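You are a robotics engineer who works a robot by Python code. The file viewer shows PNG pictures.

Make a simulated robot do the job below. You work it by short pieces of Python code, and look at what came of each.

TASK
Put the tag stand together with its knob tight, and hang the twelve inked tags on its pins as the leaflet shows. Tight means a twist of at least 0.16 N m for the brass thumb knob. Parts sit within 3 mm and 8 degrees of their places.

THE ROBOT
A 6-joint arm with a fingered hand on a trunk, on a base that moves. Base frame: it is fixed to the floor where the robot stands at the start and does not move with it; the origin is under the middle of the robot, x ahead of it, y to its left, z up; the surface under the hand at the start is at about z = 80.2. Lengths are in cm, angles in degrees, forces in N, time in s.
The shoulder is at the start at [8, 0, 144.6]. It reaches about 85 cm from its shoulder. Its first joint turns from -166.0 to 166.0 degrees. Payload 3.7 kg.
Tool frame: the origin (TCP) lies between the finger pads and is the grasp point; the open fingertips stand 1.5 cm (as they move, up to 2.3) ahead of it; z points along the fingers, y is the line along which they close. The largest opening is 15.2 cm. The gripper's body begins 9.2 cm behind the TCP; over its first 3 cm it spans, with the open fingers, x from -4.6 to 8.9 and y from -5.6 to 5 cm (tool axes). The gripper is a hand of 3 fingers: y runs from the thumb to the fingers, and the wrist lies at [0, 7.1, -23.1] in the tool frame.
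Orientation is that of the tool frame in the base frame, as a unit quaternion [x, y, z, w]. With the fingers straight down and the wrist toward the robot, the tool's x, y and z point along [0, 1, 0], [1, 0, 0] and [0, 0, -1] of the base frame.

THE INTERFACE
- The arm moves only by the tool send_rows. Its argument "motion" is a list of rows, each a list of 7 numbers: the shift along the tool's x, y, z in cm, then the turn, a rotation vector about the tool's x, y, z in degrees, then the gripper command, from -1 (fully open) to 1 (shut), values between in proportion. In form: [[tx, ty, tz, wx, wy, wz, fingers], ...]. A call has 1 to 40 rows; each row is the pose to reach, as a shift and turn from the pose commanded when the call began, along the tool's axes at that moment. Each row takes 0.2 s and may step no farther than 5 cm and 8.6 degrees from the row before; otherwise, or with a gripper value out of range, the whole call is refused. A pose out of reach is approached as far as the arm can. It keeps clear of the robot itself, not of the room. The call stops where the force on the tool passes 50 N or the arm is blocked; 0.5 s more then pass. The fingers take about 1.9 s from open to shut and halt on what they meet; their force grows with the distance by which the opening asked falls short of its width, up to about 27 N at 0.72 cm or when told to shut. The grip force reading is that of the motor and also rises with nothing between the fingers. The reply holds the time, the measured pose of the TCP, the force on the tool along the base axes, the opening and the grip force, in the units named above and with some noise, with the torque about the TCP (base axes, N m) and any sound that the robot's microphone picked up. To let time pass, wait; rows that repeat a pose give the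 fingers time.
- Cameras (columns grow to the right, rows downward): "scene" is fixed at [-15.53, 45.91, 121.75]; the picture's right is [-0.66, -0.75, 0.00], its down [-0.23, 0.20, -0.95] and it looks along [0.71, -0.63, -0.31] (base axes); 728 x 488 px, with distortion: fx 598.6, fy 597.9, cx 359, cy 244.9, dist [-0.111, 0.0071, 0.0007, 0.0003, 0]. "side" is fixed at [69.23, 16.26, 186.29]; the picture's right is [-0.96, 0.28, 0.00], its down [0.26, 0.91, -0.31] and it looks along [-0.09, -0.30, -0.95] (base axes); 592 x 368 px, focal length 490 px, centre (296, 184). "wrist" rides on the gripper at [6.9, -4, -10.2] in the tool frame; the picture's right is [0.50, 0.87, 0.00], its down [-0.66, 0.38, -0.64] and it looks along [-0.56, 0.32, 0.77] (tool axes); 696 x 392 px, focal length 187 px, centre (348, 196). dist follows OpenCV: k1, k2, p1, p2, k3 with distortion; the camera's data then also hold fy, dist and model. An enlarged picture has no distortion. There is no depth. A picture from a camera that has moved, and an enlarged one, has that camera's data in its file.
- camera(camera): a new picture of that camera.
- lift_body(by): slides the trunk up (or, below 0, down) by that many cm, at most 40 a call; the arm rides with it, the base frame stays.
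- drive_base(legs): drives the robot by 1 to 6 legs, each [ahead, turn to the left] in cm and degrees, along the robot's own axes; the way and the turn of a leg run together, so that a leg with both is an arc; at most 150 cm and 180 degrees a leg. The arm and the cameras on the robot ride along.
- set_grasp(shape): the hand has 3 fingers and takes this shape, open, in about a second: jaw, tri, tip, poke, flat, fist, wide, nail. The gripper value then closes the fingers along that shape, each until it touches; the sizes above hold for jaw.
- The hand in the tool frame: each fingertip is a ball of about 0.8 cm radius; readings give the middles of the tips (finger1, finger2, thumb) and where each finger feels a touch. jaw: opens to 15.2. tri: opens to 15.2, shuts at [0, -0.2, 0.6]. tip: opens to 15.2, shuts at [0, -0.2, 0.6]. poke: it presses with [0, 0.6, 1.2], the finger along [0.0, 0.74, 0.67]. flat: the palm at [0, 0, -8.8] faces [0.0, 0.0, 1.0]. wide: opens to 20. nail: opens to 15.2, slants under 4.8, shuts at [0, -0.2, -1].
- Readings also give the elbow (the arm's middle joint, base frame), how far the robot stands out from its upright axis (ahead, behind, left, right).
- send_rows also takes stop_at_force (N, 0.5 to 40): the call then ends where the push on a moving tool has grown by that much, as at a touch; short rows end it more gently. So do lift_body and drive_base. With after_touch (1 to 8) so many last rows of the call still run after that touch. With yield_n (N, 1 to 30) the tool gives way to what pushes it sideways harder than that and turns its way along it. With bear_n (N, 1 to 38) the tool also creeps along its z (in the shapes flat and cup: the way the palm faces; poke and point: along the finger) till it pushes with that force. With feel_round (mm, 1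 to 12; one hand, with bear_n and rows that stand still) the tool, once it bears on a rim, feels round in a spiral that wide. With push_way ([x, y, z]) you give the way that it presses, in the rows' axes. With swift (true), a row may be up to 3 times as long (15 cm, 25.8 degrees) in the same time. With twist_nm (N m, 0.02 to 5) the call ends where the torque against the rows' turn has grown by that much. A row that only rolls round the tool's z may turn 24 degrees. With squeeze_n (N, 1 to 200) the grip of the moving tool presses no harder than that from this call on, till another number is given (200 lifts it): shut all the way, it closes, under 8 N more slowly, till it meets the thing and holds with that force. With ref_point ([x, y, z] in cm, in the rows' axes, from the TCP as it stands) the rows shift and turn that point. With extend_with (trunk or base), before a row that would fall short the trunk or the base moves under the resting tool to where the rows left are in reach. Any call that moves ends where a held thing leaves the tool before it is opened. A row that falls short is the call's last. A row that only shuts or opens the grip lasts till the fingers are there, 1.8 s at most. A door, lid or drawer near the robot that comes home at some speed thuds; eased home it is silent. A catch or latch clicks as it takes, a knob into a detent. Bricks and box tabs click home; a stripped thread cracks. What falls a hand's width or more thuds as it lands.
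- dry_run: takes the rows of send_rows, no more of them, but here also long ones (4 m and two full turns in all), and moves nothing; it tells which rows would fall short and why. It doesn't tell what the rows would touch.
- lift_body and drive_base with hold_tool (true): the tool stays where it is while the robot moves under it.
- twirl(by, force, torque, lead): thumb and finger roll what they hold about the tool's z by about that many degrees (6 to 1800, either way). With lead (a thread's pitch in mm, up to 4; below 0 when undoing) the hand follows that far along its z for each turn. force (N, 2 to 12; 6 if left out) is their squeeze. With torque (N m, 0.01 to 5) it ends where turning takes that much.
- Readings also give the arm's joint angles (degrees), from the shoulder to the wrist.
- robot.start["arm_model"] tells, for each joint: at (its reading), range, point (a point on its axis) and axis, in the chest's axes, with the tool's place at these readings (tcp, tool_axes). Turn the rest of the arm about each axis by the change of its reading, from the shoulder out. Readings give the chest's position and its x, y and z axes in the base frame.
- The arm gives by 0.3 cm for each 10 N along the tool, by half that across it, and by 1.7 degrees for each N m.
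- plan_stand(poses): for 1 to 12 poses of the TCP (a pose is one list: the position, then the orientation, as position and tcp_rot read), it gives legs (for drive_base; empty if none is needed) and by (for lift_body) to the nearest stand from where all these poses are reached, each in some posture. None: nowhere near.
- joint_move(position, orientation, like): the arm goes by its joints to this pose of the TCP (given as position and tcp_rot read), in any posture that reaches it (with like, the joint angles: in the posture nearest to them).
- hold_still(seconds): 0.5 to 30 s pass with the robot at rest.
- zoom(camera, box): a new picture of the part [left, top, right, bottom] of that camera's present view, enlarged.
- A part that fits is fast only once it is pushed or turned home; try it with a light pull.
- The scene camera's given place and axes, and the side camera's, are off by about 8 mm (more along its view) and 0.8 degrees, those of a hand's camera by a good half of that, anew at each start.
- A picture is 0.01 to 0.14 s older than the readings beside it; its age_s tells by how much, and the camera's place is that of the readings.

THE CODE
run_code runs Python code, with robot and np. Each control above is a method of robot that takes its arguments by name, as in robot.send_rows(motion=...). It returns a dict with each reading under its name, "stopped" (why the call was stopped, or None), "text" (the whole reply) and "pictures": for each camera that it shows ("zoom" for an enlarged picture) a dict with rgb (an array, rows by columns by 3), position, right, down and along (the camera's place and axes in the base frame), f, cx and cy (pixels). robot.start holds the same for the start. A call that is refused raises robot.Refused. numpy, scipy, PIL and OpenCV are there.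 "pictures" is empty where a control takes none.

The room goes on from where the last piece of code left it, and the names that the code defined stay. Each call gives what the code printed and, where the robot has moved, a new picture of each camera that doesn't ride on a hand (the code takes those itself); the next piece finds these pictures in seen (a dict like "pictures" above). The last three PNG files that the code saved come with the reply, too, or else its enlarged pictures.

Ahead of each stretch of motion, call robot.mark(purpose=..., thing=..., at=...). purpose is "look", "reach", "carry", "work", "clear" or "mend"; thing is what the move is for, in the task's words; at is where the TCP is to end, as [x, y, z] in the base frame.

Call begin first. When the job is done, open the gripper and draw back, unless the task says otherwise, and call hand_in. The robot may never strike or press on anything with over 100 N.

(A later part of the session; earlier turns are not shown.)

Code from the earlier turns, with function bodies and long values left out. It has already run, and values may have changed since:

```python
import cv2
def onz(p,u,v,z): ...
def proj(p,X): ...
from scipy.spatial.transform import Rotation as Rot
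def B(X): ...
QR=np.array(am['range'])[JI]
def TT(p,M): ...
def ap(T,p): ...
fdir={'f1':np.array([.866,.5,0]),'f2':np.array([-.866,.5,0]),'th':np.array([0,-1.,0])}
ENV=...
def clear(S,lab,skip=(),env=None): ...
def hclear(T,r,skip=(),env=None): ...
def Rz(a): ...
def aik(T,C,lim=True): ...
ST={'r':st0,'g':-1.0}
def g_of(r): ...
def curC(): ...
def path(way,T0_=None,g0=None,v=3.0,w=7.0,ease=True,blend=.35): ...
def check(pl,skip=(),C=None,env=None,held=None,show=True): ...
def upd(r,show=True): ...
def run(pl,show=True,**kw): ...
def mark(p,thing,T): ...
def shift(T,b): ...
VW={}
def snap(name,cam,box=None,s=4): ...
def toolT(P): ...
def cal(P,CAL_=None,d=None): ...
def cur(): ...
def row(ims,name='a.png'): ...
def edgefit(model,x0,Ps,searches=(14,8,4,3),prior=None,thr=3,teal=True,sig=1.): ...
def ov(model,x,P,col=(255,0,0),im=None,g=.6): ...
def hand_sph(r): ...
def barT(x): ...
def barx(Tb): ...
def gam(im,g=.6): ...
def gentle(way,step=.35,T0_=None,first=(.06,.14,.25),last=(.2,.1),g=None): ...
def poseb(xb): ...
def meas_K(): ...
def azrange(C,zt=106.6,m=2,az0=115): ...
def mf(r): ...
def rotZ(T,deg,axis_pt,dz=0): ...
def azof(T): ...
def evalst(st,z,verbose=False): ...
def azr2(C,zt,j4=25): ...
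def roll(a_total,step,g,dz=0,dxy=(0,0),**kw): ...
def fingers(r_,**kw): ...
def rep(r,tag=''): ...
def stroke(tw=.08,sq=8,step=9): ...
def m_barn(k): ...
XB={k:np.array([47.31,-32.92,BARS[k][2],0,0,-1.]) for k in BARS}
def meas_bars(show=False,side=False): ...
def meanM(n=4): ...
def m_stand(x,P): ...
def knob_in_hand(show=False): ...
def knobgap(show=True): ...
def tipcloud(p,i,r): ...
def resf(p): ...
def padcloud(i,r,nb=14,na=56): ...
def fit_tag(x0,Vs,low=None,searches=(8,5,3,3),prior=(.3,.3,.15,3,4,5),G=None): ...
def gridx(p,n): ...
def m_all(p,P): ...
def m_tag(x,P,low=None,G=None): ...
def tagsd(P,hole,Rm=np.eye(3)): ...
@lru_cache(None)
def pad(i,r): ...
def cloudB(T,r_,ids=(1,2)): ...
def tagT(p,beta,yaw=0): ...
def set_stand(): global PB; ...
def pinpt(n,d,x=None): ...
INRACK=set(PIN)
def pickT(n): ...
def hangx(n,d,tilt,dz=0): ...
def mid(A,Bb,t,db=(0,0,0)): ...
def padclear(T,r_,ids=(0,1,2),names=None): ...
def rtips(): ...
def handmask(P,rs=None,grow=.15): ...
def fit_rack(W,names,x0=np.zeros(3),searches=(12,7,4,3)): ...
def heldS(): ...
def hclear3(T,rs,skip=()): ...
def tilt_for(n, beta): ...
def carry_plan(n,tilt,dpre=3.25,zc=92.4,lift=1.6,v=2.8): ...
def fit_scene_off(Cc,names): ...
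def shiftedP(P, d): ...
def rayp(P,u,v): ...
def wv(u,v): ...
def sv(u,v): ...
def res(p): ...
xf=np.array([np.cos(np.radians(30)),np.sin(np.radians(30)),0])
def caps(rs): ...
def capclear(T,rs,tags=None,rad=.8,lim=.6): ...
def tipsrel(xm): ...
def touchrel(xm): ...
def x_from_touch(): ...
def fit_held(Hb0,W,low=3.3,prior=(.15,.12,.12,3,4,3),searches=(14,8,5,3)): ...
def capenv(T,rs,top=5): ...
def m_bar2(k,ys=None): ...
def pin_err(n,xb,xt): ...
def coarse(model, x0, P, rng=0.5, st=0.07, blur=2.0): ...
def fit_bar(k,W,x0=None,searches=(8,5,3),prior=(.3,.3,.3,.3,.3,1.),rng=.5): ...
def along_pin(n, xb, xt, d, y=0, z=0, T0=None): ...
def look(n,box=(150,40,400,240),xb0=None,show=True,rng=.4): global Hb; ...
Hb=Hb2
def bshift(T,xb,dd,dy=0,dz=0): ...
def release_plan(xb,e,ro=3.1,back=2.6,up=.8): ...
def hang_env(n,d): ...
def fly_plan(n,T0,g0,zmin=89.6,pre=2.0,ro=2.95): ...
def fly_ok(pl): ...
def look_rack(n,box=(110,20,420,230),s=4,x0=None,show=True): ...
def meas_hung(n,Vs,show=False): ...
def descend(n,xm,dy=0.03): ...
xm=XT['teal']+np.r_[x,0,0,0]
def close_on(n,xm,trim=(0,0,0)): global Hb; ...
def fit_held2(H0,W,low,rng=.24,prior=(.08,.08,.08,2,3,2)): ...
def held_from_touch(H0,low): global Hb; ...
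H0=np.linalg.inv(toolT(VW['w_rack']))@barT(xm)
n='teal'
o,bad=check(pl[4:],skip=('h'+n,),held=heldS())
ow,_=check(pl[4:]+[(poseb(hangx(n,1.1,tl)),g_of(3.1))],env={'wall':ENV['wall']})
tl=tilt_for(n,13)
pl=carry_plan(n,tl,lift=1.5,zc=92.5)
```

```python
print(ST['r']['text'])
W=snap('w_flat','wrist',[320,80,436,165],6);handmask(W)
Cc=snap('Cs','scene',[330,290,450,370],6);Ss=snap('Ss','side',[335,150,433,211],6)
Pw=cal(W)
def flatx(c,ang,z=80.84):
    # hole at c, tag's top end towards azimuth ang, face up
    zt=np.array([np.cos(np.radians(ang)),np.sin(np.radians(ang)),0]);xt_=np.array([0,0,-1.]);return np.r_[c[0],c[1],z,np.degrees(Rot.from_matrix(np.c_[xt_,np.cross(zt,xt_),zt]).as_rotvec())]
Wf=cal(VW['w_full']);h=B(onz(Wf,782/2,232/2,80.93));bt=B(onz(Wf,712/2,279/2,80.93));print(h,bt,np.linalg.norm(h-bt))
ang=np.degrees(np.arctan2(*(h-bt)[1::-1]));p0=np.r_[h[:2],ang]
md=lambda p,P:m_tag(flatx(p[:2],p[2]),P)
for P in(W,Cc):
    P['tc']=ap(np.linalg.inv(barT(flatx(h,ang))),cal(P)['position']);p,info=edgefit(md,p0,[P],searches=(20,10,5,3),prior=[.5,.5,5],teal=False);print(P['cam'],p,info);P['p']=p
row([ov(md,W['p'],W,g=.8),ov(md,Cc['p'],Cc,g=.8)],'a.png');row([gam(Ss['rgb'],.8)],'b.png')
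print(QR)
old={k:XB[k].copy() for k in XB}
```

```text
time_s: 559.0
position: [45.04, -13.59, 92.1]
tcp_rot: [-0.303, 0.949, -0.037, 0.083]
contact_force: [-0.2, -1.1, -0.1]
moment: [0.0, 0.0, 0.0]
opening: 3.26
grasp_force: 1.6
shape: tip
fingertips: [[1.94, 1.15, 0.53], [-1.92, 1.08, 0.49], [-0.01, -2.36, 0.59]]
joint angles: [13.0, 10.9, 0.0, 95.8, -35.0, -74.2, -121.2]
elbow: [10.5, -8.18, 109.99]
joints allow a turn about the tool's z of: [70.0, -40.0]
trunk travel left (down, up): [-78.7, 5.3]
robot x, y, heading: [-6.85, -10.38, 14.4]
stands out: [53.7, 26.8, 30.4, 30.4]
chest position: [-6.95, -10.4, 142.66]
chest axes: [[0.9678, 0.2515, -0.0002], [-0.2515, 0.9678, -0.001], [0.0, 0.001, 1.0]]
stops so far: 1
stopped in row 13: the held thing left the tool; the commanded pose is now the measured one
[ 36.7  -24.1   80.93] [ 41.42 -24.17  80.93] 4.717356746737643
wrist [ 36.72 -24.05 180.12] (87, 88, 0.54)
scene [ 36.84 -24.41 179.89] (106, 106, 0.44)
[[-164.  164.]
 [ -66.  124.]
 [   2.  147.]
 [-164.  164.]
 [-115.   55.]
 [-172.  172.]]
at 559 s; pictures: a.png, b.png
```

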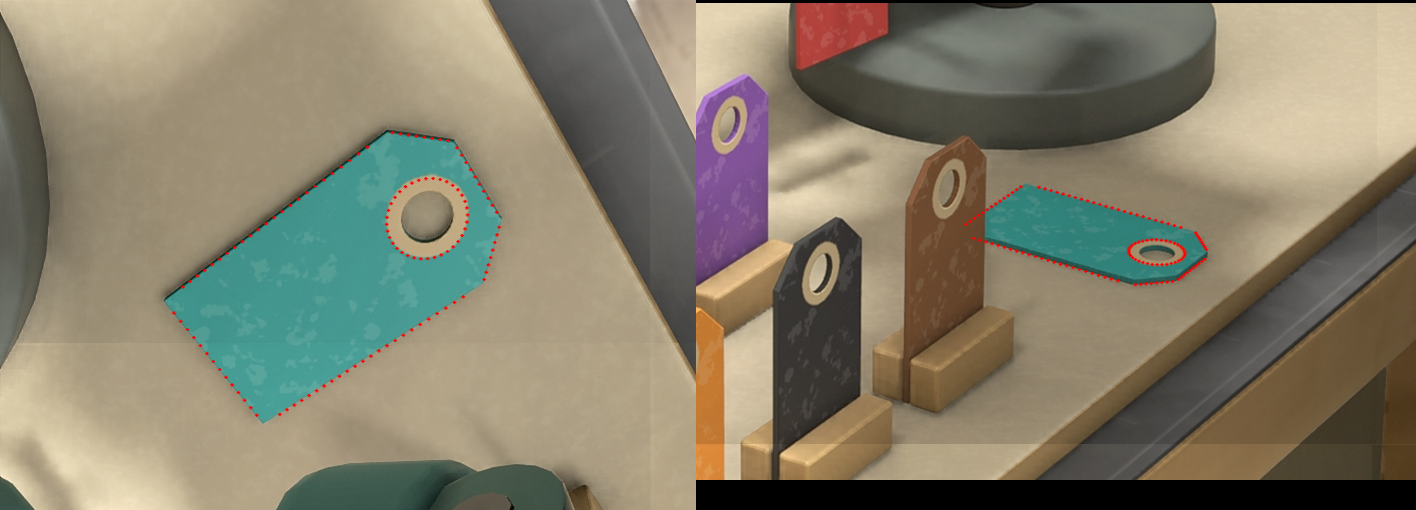

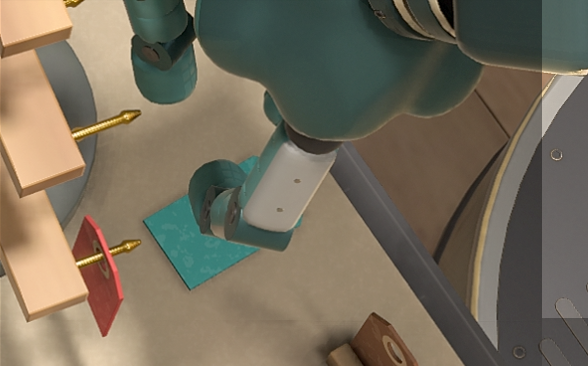

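```python
Pw=cal(W)
for uv in((490,5),(690,360)):print('board edge',B(onz(Pw,*uv,80.75)))
Wf=cal(VW['w_full'])
for uv in((750/2,0),(1000/2,475/2),(715/2,0)):print('mat edge',B(onz(Wf,*uv,80.2)))
XF=flatx([36.75,-24.12],180.05);TF=barT(XF)
def planarT(Ttag,fx,zc=-.95,hz=1.0):
    # hand normal to the tag, finger fx at the top end; tool z = tag x (into the board)
    e=fdir[fx];zt=np.array([0,0,1.]);A=np.c_[zt,np.cross(e,zt),e]  # tag axes in the tool frame
    H=TT(-A@np.array([0,0,zc])+[0,0,hz],A);return Ttag@np.linalg.inv(H),H
def aik2(T,C):
    q=aik(T,C,lim=False)
    if q is None:return []
    w=lambda a:(a+180)%360-180
    q2=q.copy();q2[3]=w(q[3]+180);q2[4]=-q[4];q2[5]=w(q[5]+180)
    return [a.round() for a in(q,q2) if ((a>QR[:,0]+1)&(a<QR[:,1]-1)).all()]
C=curC();n='teal'
for fx in('f1','th','f2'):
    T,H=planarT(TF,fx);print(fx,'pick',aik2(T,C),hclear(T,3.2,skip=('table',))[:3])
    for pitch in(0,15):
      for roll_ in(-60,-30,0,30,60):
        Tt=barT(XB['L'])@TT(np.array([-1.095-1.0,-8.84,-.5]),Rot.from_euler('xy',[roll_,pitch],degrees=True).as_matrix())
        T2=Tt@np.linalg.inv(H);qs=aik2(T2,C)
        print('   ',pitch,roll_,qs,hclear(T2,2.7,skip=('barL','pL0'))[:2])
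```

```text
board edge [ 34.24 -26.26  80.75]
board edge [ 34.21 -18.88  80.75]
mat edge [ 33.16 -32.34  80.2 ]
mat edge [32.88  3.41 80.2 ]
mat edge [ 34.23 -33.25  80.2 ]
f1 pick [array([  15.,   13.,   73.,  -32.,  -60., -125.])] [(1.44, 'base', 'th6'), (1.71, 'hbrown', 'f27'), (1.89, 'brown', 'f25')]
    0 -60 [array([ 54.,  18.,  45.,  59., -39., -85.]), array([  54.,   18.,   45., -121.,   39.,   95.])] [(0.99, 'pL1', 'f17'), (1.57, 'table', 'th4')]
    0 -30 [] [(2.0, 'table', 'th4'), (2.49, 'pL1', 'f19')]
    0 0 [] [(1.7, 'pL1', 'th8'), (2.82, 'base', 'th6')]
    0 30 [] [(-0.42, 'pL1', 'th8'), (2.0, 'table', 'f24')]
    0 60 [] [(0.07, 'pL1', 'th8'), (1.58, 'table', 'f24')]
    15 -60 [array([ 52.,  15.,  64.,  28., -55., -53.])] [(1.28, 'pL1', 'f17'), (3.13, 'table', 'th4')]
    15 -30 [array([ 55.,  21.,  52.,  45., -67., -45.])] [(1.71, 'pM0', 'f15'), (2.49, 'pL1', 'f19')]
    15 0 [array([ 58.,  29.,  31.,  64., -74., -40.])] [(1.37, 'pL1', 'th8'), (1.85, 'pM0', 'f15')]
    15 30 [] [(-0.71, 'pL1', 'th8'), (2.79, 'pL2', 'th6')]
    15 60 [] [(0.09, 'pL1', 'th9'), (3.13, 'table', 'f24')]
th pick [] [(-0.23, 'pS2', 'neck'), (1.05, 'barS', 'neck'), (1.14, 'pM3', 'neck')]
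    0 -60 [] [(0.99, 'pL1', 'th7'), (1.58, 'table', 'f24')]
    0 -30 [] [(2.0, 'table', 'f24'), (2.49, 'pL1', 'th9')]
    0 0 [] [(1.7, 'pL1', 'f28'), (2.82, 'base', 'f26')]
    0 30 [] [(-0.42, 'pL1', 'f28'), (2.0, 'table', 'f14')]
    0 60 [] [(0.07, 'pL1', 'f28'), (1.58, 'table', 'f14')]
    15 -60 [] [(1.28, 'pL1', 'th7'), (3.13, 'table', 'f24')]
    15 -30 [] [(1.71, 'pM0', 'th5'), (2.49, 'pL1', 'th9')]
    15 0 [] [(1.37, 'pL1', 'f28'), (1.85, 'pM0', 'th5')]
    15 30 [] [(-0.71, 'pL1', 'f28'), (2.79, 'pL2', 'f26')]
    15 60 [array([  44.,   14.,   40.,   -0.,   43., -123.])] [(0.09, 'pL1', 'f29'), (3.13, 'table', 'f14')]
f2 pick [array([ 31.,  23.,  58.,  40., -84.,  83.])] [(0.76, 'red', 'cam'), (1.02, 'barL', 'cam'), (1.23, 'pL4', 'cam')]
    0 -60 [] [(0.99, 'pL1', 'f27'), (1.58, 'table', 'f14')]
    0 -30 [] [(0.21, 'table', 'cam'), (2.49, 'pL1', 'f29')]
    0 0 [array([ 45.,  15.,  39.,   3.,  18., -68.])] [(-0.77, 'table', 'cam'), (1.7, 'pL1', 'f18')]
    0 30 [array([  48.,   12.,   50.,   61.,  -15., -106.]), array([  48.,   12.,   50., -119.,   15.,   74.])] [(-1.09, 'table', 'cam'), (-0.42, 'pL1', 'f18')]
    0 60 [array([ 52.,  15.,  49.,  57., -38., -81.]), array([  52.,   15.,   49., -123.,   38.,   99.])] [(0.07, 'pL1', 'f18'), (1.57, 'table', 'th4')]
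    15 -60 [array([  47.,   16.,   35.,   -4.,   45., -120.])] [(1.28, 'pL1', 'f27'), (3.13, 'table', 'f14')]
    15 -30 [array([  44.,   10.,   54., -154.,  -16.,   56.]), array([  44.,   10.,   54.,   26.,   16., -124.])] [(1.71, 'pM0', 'f25'), (2.49, 'pL1', 'f29')]
    15 0 [array([ 44.,   8.,  65., -23., -15., -51.]), array([ 44.,   8.,  65., 157.,  15., 129.])] [(1.37, 'pL1', 'f18'), (1.85, 'pM0', 'f25')]
    15 30 [array([ 46.,  10.,  69.,   9., -36., -58.])] [(-0.71, 'pL1', 'f18'), (2.64, 'table', 'cam')]
    15 60 [array([ 50.,  13.,  67.,  27., -55., -50.])] [(0.09, 'pL1', 'f19'), (3.13, 'table', 'th4')]
at 559 s; pictures: none, as the robot has not moved
```

```python
Tpk,Hn=planarT(TF,'f1');print(B(Tpk[:3,3]),azof(Tpk))
for du in(0,-1,-2):
  for z in(90,91,92,93):
    T=Tpk.copy();T[2,3]=z;T=shift(T,[du,0,0]);print(du,z,min(hclear(T,r_)[0] for r_ in(2.3,4,5.5,7,8.4)),aik2(T,curC()))
```

```text
[ 37.7  -24.12  81.84] 120.05072778082739
0 90 (0.06, 'pL2', 'th9') [array([  15.,   12.,   92.,  -28.,  -75., -135.])]
0 91 (0.2, 'pL2', 'th9') [array([  15.,   12.,   94.,  -28.,  -77., -136.])]
0 92 (0.88, 'pL2', 'th9') [array([  15.,   13.,   96.,  -27.,  -79., -137.])]
0 93 (0.83, 'pM2', 'th5') [array([  15.,   13.,   97.,  -27.,  -81., -138.])]
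-1 90 (1.01, 'pL2', 'th9') [array([  15.,   11.,   94.,  -28.,  -76., -136.])]
-1 91 (1.09, 'pL2', 'th9') [array([  15.,   11.,   96.,  -27.,  -77., -137.])]
-1 92 (1.55, 'pL2', 'th9') [array([  15.,   11.,   98.,  -27.,  -79., -138.])]
-1 93 (1.82, 'pM2', 'th5') [array([  15.,   12.,  100.,  -27.,  -81., -139.])]
-2 90 (1.91, 'brown', 'f29') [array([  15.,    9.,   96.,  -27.,  -76., -136.])]
-2 91 (2.05, 'pL2', 'th9') [array([  15.,    9.,   98.,  -27.,  -78., -137.])]
-2 92 (2.38, 'pL2', 'th9') [array([  15.,   10.,  100.,  -27.,  -80., -138.])]
-2 93 (2.78, 'pM2', 'th6') [array([  15.,   10.,  102.,  -27.,  -82., -139.])]
at 559 s; pictures: none, as the robot has not moved
```

```python
mark('mend','teal tag',Tpk)
Ta=Tpk.copy();Ta[2,3]=91.3;Ta=shift(Ta,[-1.5,0,0])
pl=path([(Ta,g_of(4.5))],v=2.0,w=5);o,bad=check(pl)
if not bad and o[0][0]>.8:
    r=run(pl)
    r=upd(robot.set_grasp(shape='nail'));ST['g']=-1.;print(r['fingertips'])
    Tb_=shift(Tpk,[0,0,3.0])
    pl=path([(shift(Ta,[.3,0,-.8]),g_of(4.6)),(shift(Tb_,[0,0,2.5]),g_of(3.1)),(Tb_,g_of(3.1))],v=2.0,w=5);pl+=[pl[-1]]*2
    o,bad=check(pl)
    if not bad and o[0][0]>.6:
        r=run(pl,squeeze_n=4);print(r['fingertips'])
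W=snap('w_nail','wrist',[230,90,460,260],4);Cc=snap('Cs','scene',[340,250,460,360],6)
row([gam(W['rgb'],.8),gam(Cc['rgb'],.8)])
```

```text
rows 5 unreach [] clear [(1.4, 'pM2', 'th', 0), (2.37, 'pS2', 'palm', 0), (2.58, 'pL3', 'th', 0), (3.48, 'brown', 'f2', 4), (11.3, 'column', 'arm', 2)]
  qmin [  13.   10.   96.  -34.  -78. -137.] qmax [  15.   11.   98.  -27.  -75. -123.] maxstep [1. 0. 1. 2. 1. 5.]
t 560.5 B [ 36.31 -24.18  91.43] F [-0.02  0.32 -0.6 ] open 7.22 gf 0.0 q [15.4, 10.1, 0.0, 97.9, -27.0, -78.4, -137.8] zc 142.67 ["joints allow a turn about the tool's z of: [70.0, -30.0]", 'stops so far: 1']
t 561.4 B [ 36.32 -24.16  91.45] F [ 0.02 -0.32  0.1 ] open 14.47 gf 0.1 q [15.4, 10.1, 0.0, 97.9, -27.0, -78.4, -137.8] zc 142.67 ['stops so far: 1']
[[7.17, 4.14, 0.72], [-7.18, 4.25, 0.76], [0.01, -8.4, 0.69]]
rows 12 unreach [] clear [(1.92, 'pL2', 'th', 0), (1.97, 'brown', 'f2', 9), (1.99, 'pM3', 'palm', 8), (2.22, 'pL3', 'th', 8), (2.61, 'pM2', 'th', 0)]
  qmin [  15.   10.   81.  -30.  -78. -138.] qmax [  15.   12.   98.  -27.  -66. -129.] maxstep [0. 1. 4. 1. 3. 2.]
t 564.3 B [ 37.77 -24.01  84.79] F [0.43 0.82 0.2 ] open 4.63 gf 0.0 q [14.4, 12.2, 0.0, 80.6, -29.8, -65.5, -129.2] zc 142.67 ['mean force: [0.1, 0.11, -0.3]', "joints allow a turn about the tool's z of: [310.0, -30.0]", 'stops so far: 1']
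[[2.51, 1.37, -1.08], [-2.49, 1.46, -1.13], [-0.01, -3.25, -0.77]]
at 564 s; pictures: scene, side, a.png
```

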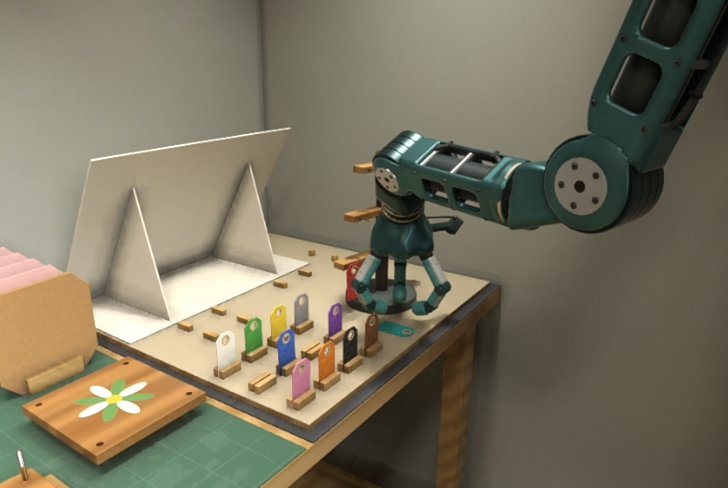

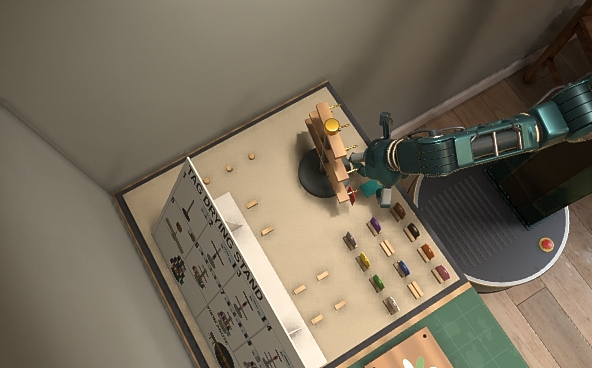

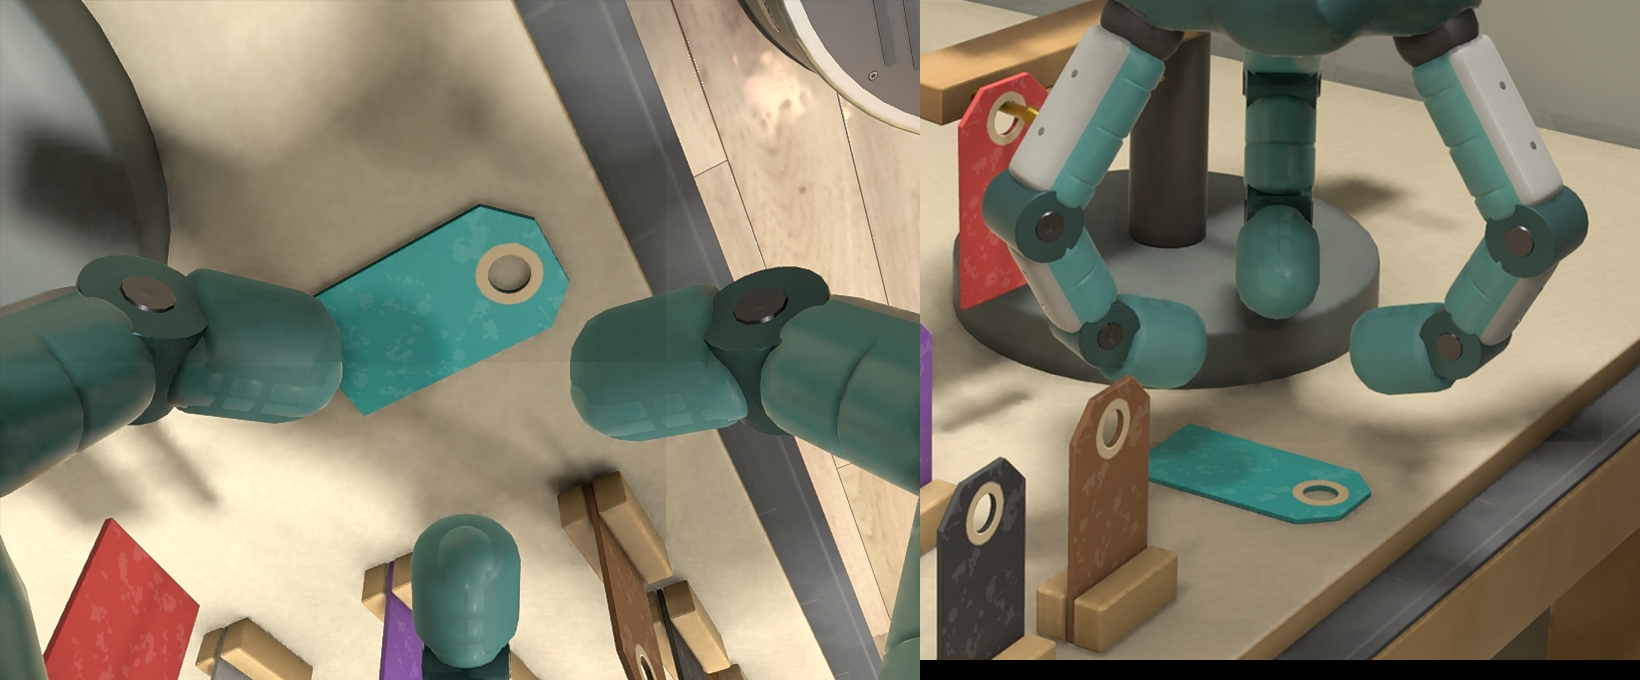

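```python
def nail_sph(tips):
    S=[];lab=[]
    for (f,e),t in zip(fdir.items(),tips):
        rr=np.hypot(*t[:2]);t=np.array([rr,t[2]]);d=t+[2.1,-.5];k=np.array([rr+4.3,-4.9]);b=np.array([3.3,-9.5])
        for i,p in enumerate([b+(k-b)*a for a in(.2,.4,.6,.8,1)]+[k+(d-k)*a for a in(.33,.66,1)]+[(d+t)/2,t]):S.append(list(e*p[0]+[0,0,p[1]])+[1.05]);lab.append(f+str(i))
    H,l2=hand_sph(3.);k=[i for i,l in enumerate(l2) if not l[-1].isdigit()]
    return np.vstack([S,H[k]]),lab+[l2[i] for i in k]
tips=np.array(ST['r']['fingertips']);SN,LN=nail_sph(tips)
def nclear(T,skip=(),S0=None):
    S=(SN if S0 is None else S0).copy();S[:,:3]=ap(T,S[:,:3]);return clear(S,LN,skip)
im=gam(Cc['rgb'],.8);Pc=cal(Cc)
for s_ in SN[:30]:
    p=proj(Pc,ap(cur(),s_[:3]));cv2.circle(im,(int(p[0]),int(p[1])),int(1.05*Pc['f']/np.linalg.norm(ap(cur(),s_[:3])-Pc['position'])),(255,255,0),1)
W['tc']=ap(np.linalg.inv(TF),cal(W)['position'])
mdz=lambda p,P:m_tag(flatx(p[:2],p[2],p[3]),P)
p,info=edgefit(mdz,np.r_[36.75,-24.12,180,80.84],[W],searches=(16,8,5,3),prior=[.5,.5,3,.08],teal=False);print(p,info)
row([ov(mdz,p,W,g=.8),im])
TF=barT(flatx(p[:2],p[2],p[3]))
a=np.radians(29);e=np.array([np.cos(a),np.sin(a),0]);zt=np.array([0,0,1.]);A=np.c_[zt,np.cross(e,zt),e]
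m=(tips[1]+tips[2])/2;Hn=TT(np.r_[m[:2],0]+e*2.25+[0,0,.1],A);Tpk=TF@np.linalg.inv(Hn)
print(B(Tpk[:3,3]),nclear(Tpk,('table',))[:5],[ap(np.linalg.inv(Hn),t) for t in tips])
```

```text
[ 36.82 -24.09 180.03  80.65] (86, 91, 0.33)
[ 37.54 -23.92  80.75] [(0.53, 'base', 'th6'), (1.16, 'hbrown', 'f27'), (1.68, 'purple', 'f24'), (1.75, 'brown', 'f26'), (2.04, 'hpurple', 'f26')] [array([-1.18, -0.16,  2.14]), array([-1.23, -2.66, -2.19]), array([-0.87,  2.66, -2.31])]
at 564 s; pictures: a.png
```

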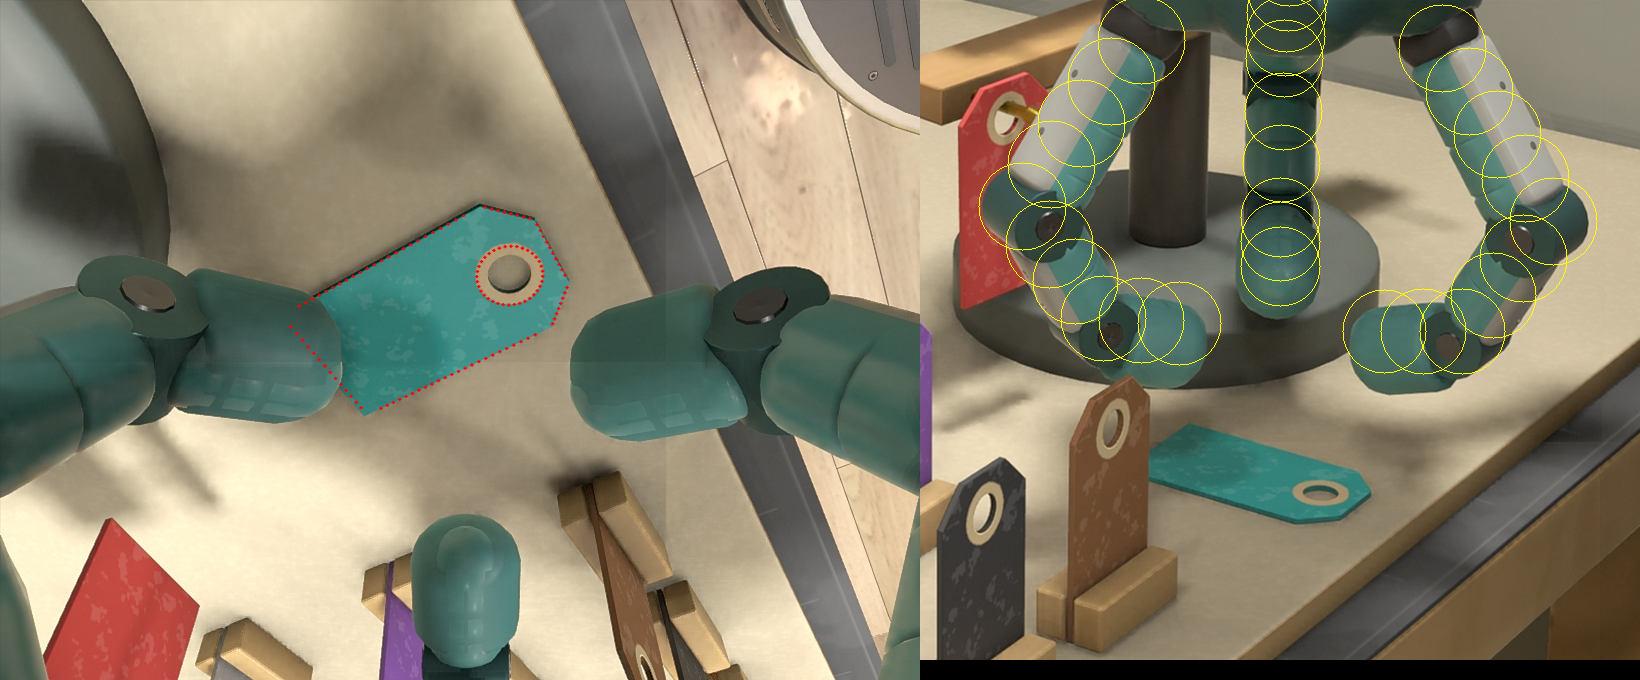

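```python
Ta=shift(Tpk,[0,0,1.6]);Tb_=shift(Tpk,[0,0,-.5])
pl=gentle([Ta],step=.6,first=(.2,.4),last=(.35,))+gentle([Tb_],T0_=Ta,step=.15,first=(.25,.2),last=())
r=run(pl,stop_at_force=2.5);print(r.get('touch'),r['fingertips'])
W=snap('w_nail2','wrist',[250,120,440,270],5);Cc=snap('Cs','scene',[350,290,450,360],6)
W['tc']=ap(np.linalg.inv(TF),cal(W)['position'])
row([ov(mdz,p,W,g=.8),gam(Cc['rgb'],.8)])
```

```text
t 568.1 B [ 37.4  -24.01  80.94] F [-0.29  0.08  1.3 ] open 4.77 gf 0.1 q [14.3, 12.6, 0.0, 71.5, -32.9, -58.5, -123.0] zc 142.67 ['touch: [[2.21, 1.35, -0.08], -, -]', "joints allow a turn about the tool's z of: [90.0, -30.0]", 'stops so far: 1', "stopped in row 16: the force on the tool changed by as much as was asked; the commanded pose now lies on the row's line, as far along as the tool got"]
[[2.21, 1.35, -0.08], None, None] [[2.73, 1.58, -1.0], [-2.73, 1.6, -1.0], [0.07, -3.17, -1.02]]
at 568 s; pictures: scene, side, a.png
```

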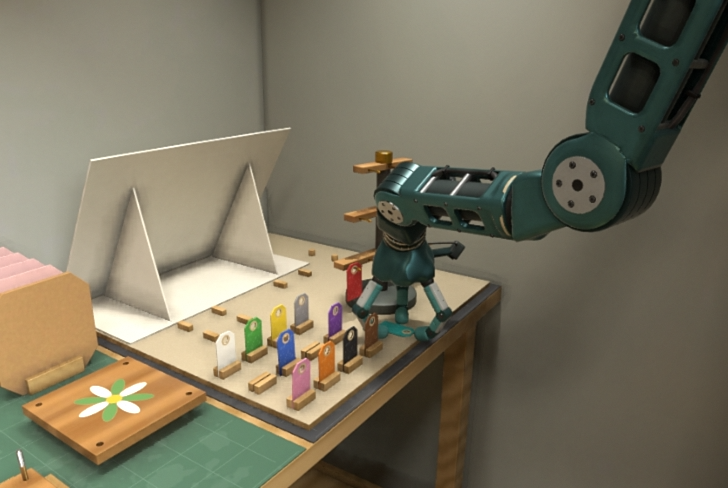

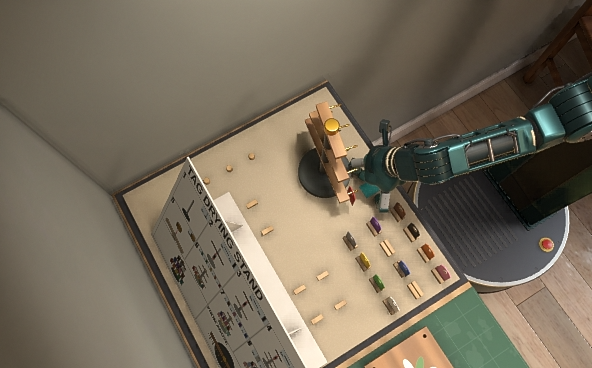

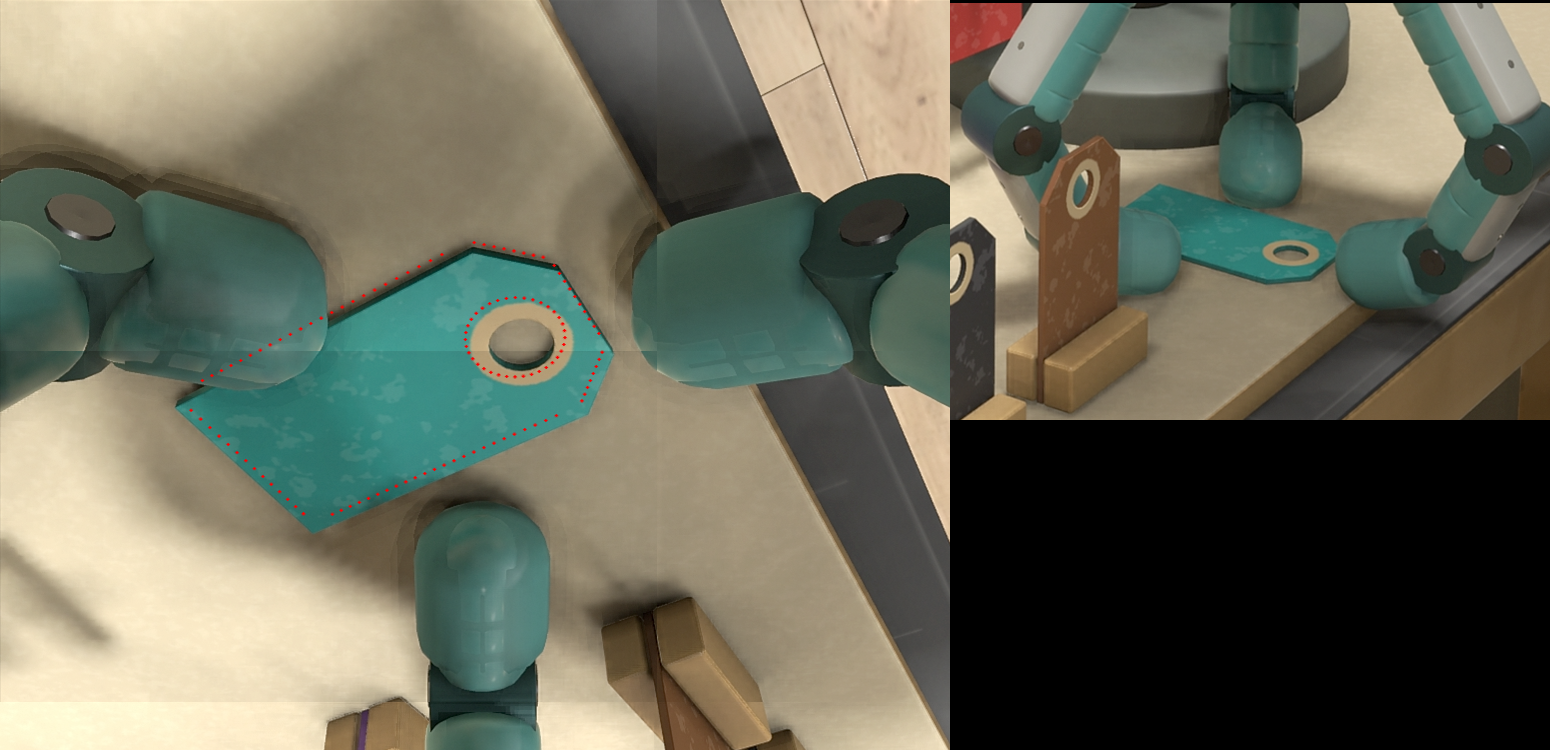

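```python
handmask(W,grow=0);W.pop('mask')
tips=np.array(ST['r']['fingertips']);SN,LN=nail_sph(tips)
def nailmask(P):
    Pc=cal(P);T=toolT(P);M=np.zeros(P['rgb'].shape[:2],np.uint8)
    for s_ in SN[:30]:
        X=ap(T,s_[:3]);d=X-Pc['position'];d/=np.linalg.norm(d);a=np.cross(d,Pc['down']);a/=np.linalg.norm(a);b=np.cross(d,a);t=np.linspace(0,6.283,20)[:,None]
        if (X-Pc['position'])@Pc['along']>1.5:cv2.fillConvexPoly(M,np.int32(np.clip(proj(Pc,X+1.1*(np.cos(t)*a+np.sin(t)*b)),-5000,8000)),1)
    H,W_=M.shape;P['hm']=M;P['mask']=lambda x,y:M[np.clip(y.astype(int),0,H-1),np.clip(x.astype(int),0,W_-1)]==0
nailmask(W)
p,info=edgefit(mdz,np.r_[36.75,-24.1,180,80.95],[W],searches=(16,8,5,3),prior=[.5,.5,3,.5],teal=False);print(p,info)
TF=barT(flatx(p[:2],p[2],p[3]));Hn=np.linalg.inv(cur())@TF;print(Hn[:3,3])
print([ap(np.linalg.inv(Hn),t) for t in tips],ap(np.linalg.inv(Hn),np.array(ST['r']['touch'][0])))
row([ov(mdz,p,W,g=.8)])
```

```text
[ 36.68 -24.19 179.96  81.03] (94, 96, 0.36)
[ 0.74  0.22 -0.03]
[array([-0.97, -0.22,  2.4 ]), array([-0.96, -2.89, -2.36]), array([-0.98,  2.64, -2.24])] [-0.05 -0.27  1.83]
at 568 s; pictures: a.png
```

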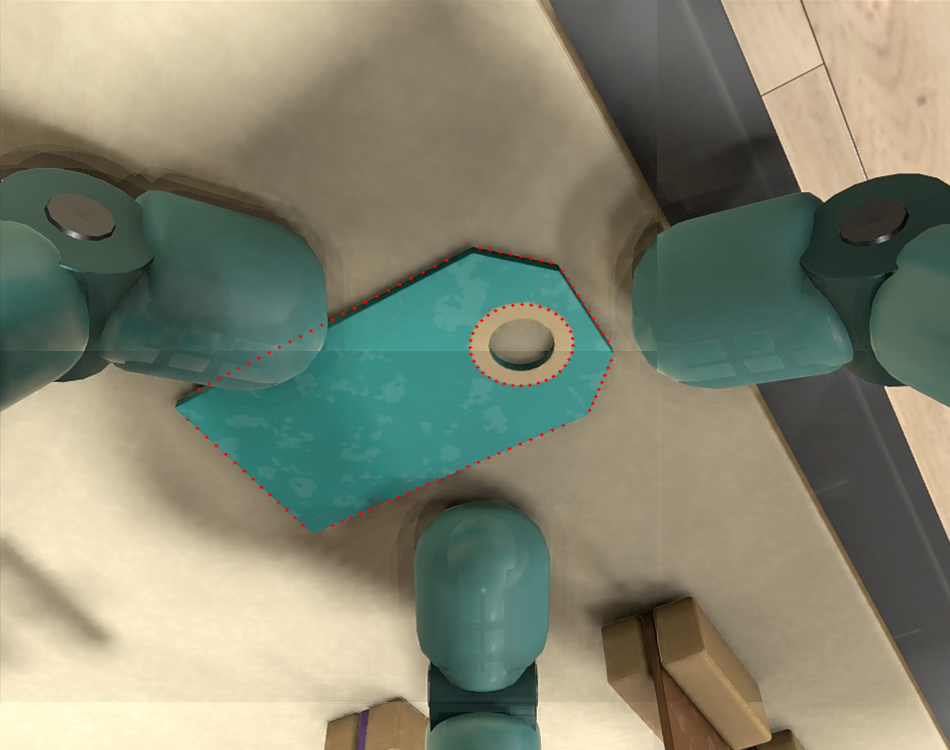

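```python
r=upd(robot.send_rows(motion=[[0,0,0,0,0,0,ST['g']]]*4,bear_n=3));print(r.get('touch'),r['fingertips'])
t=r.get('touch') or []
if sum(a is not None for a in t)>=2:
    r=upd(robot.send_rows(motion=[[0,0,0,0,0,0,1.0]]*3,bear_n=3,squeeze_n=5));ST['g']=1.0;print(r.get('touch'),r['fingertips'])
W=snap('w_nail3','wrist',[250,120,440,270],5);Cc=snap('Cs','scene',[350,290,450,360],6)
row([gam(W['rgb'],.8),gam(Cc['rgb'],.8)])
```

```text
t 569.4 B [ 37.38 -24.    80.91] F [0.39 0.31 2.  ] open 4.79 gf 0.2 q [14.3, 12.7, 0.0, 71.2, -33.0, -58.3, -122.9] zc 142.77 ['mean force: [-0.23, -0.08, 2.79]', 'touch: [[2.18, 1.42, -0.2], [-2.34, 1.38, -0.15], [0.03, -3.08, -0.3]]', "joints allow a turn about the tool's z of: [90.0, -30.0]", 'stops so far: 1']
[[2.18, 1.42, -0.2], [-2.34, 1.38, -0.15], [0.03, -3.08, -0.3]] [[2.73, 1.58, -1.0], [-2.73, 1.6, -1.0], [0.02, -3.06, -1.0]]
t 570.7 B [ 37.45 -23.94  80.88] F [0.13 0.48 2.6 ] open 3.51 gf 5.0 q [14.3, 12.7, 0.0, 71.3, -33.0, -58.2, -122.9] zc 142.77 ['mean force: [0.06, -0.18, 3.01]', 'touch: [[1.9, 1.1, -0.18], [-2.0, 1.2, -0.26], [-0.07, -2.72, -0.22]]', "joints allow a turn about the tool's z of: [90.0, -30.0]", 'stops so far: 1']
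[[1.9, 1.1, -0.18], [-2.0, 1.2, -0.26], [-0.07, -2.72, -0.22]] [[1.85, 1.16, -0.98], [-2.3, 1.32, -1.07], [-0.05, -2.74, -1.03]]
at 571 s; pictures: scene, side, a.png
```

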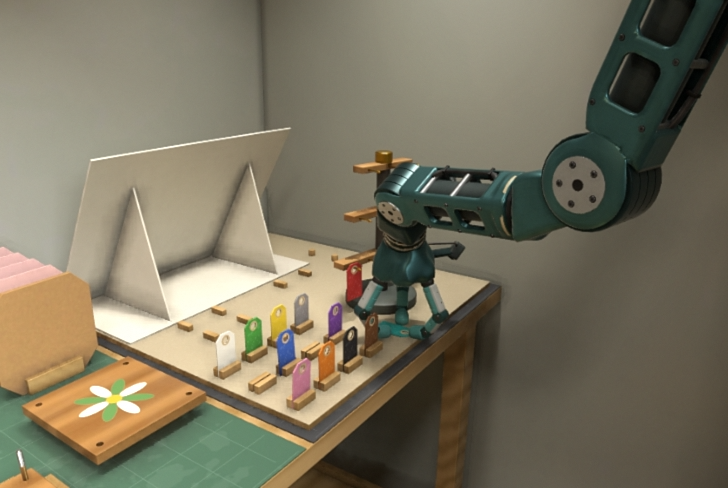

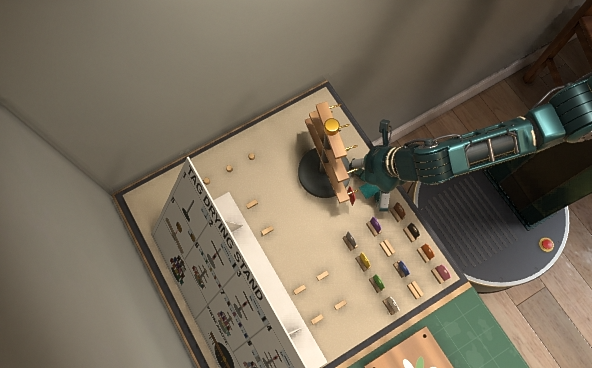

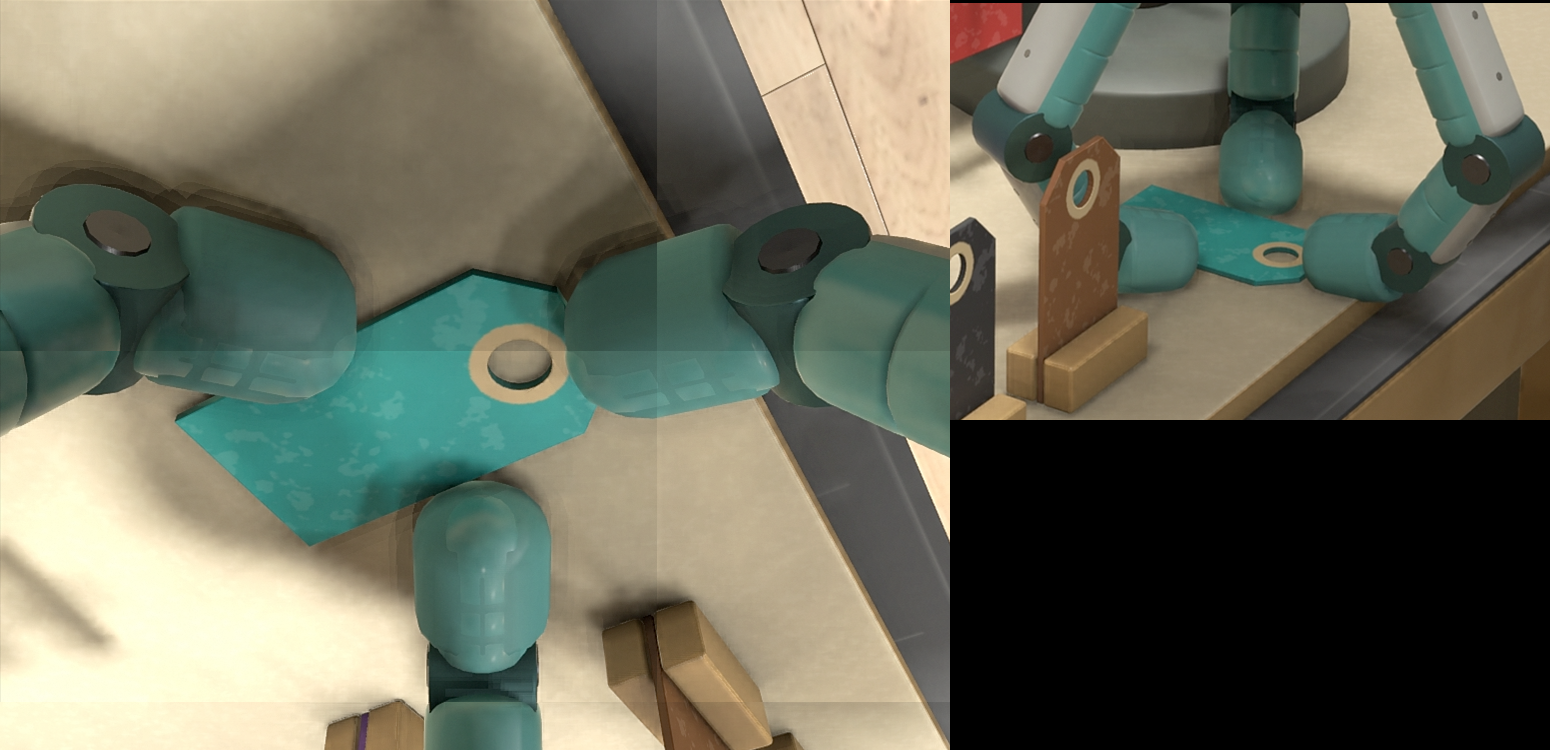

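```python
r=upd(robot.send_rows(motion=[[0,0,-z,0,0,0,1.0] for z in(.4,1.0,1.3,1.3)]));print(r.get('touch'),r['fingertips'])
W=snap('w_nail4','wrist',[250,120,440,270],5);Cc=snap('Cs','scene',[350,280,450,350],6)
row([gam(W['rgb'],.8),gam(Cc['rgb'],.8)])
```

```text
t 571.7 B [ 37.39 -24.02  82.03] F [-0.39  0.1  -0.9 ] open 3.33 gf 5.4 q [14.4, 12.1, 0.0, 74.5, -32.1, -60.5, -124.6] zc 142.75 ['touch: [[1.4, 0.79, -0.3], [-2.12, 0.65, -0.14], [-0.54, -2.15, -0.23]]', "joints allow a turn about the tool's z of: [100.0, -30.0]", 'stops so far: 1']
[[1.4, 0.79, -0.3], [-2.12, 0.65, -0.14], [-0.54, -2.15, -0.23]] [[1.89, 1.06, -1.1], [-2.3, 1.32, -1.07], [-0.05, -2.74, -1.03]]
at 572 s; pictures: scene, side, a.png
```

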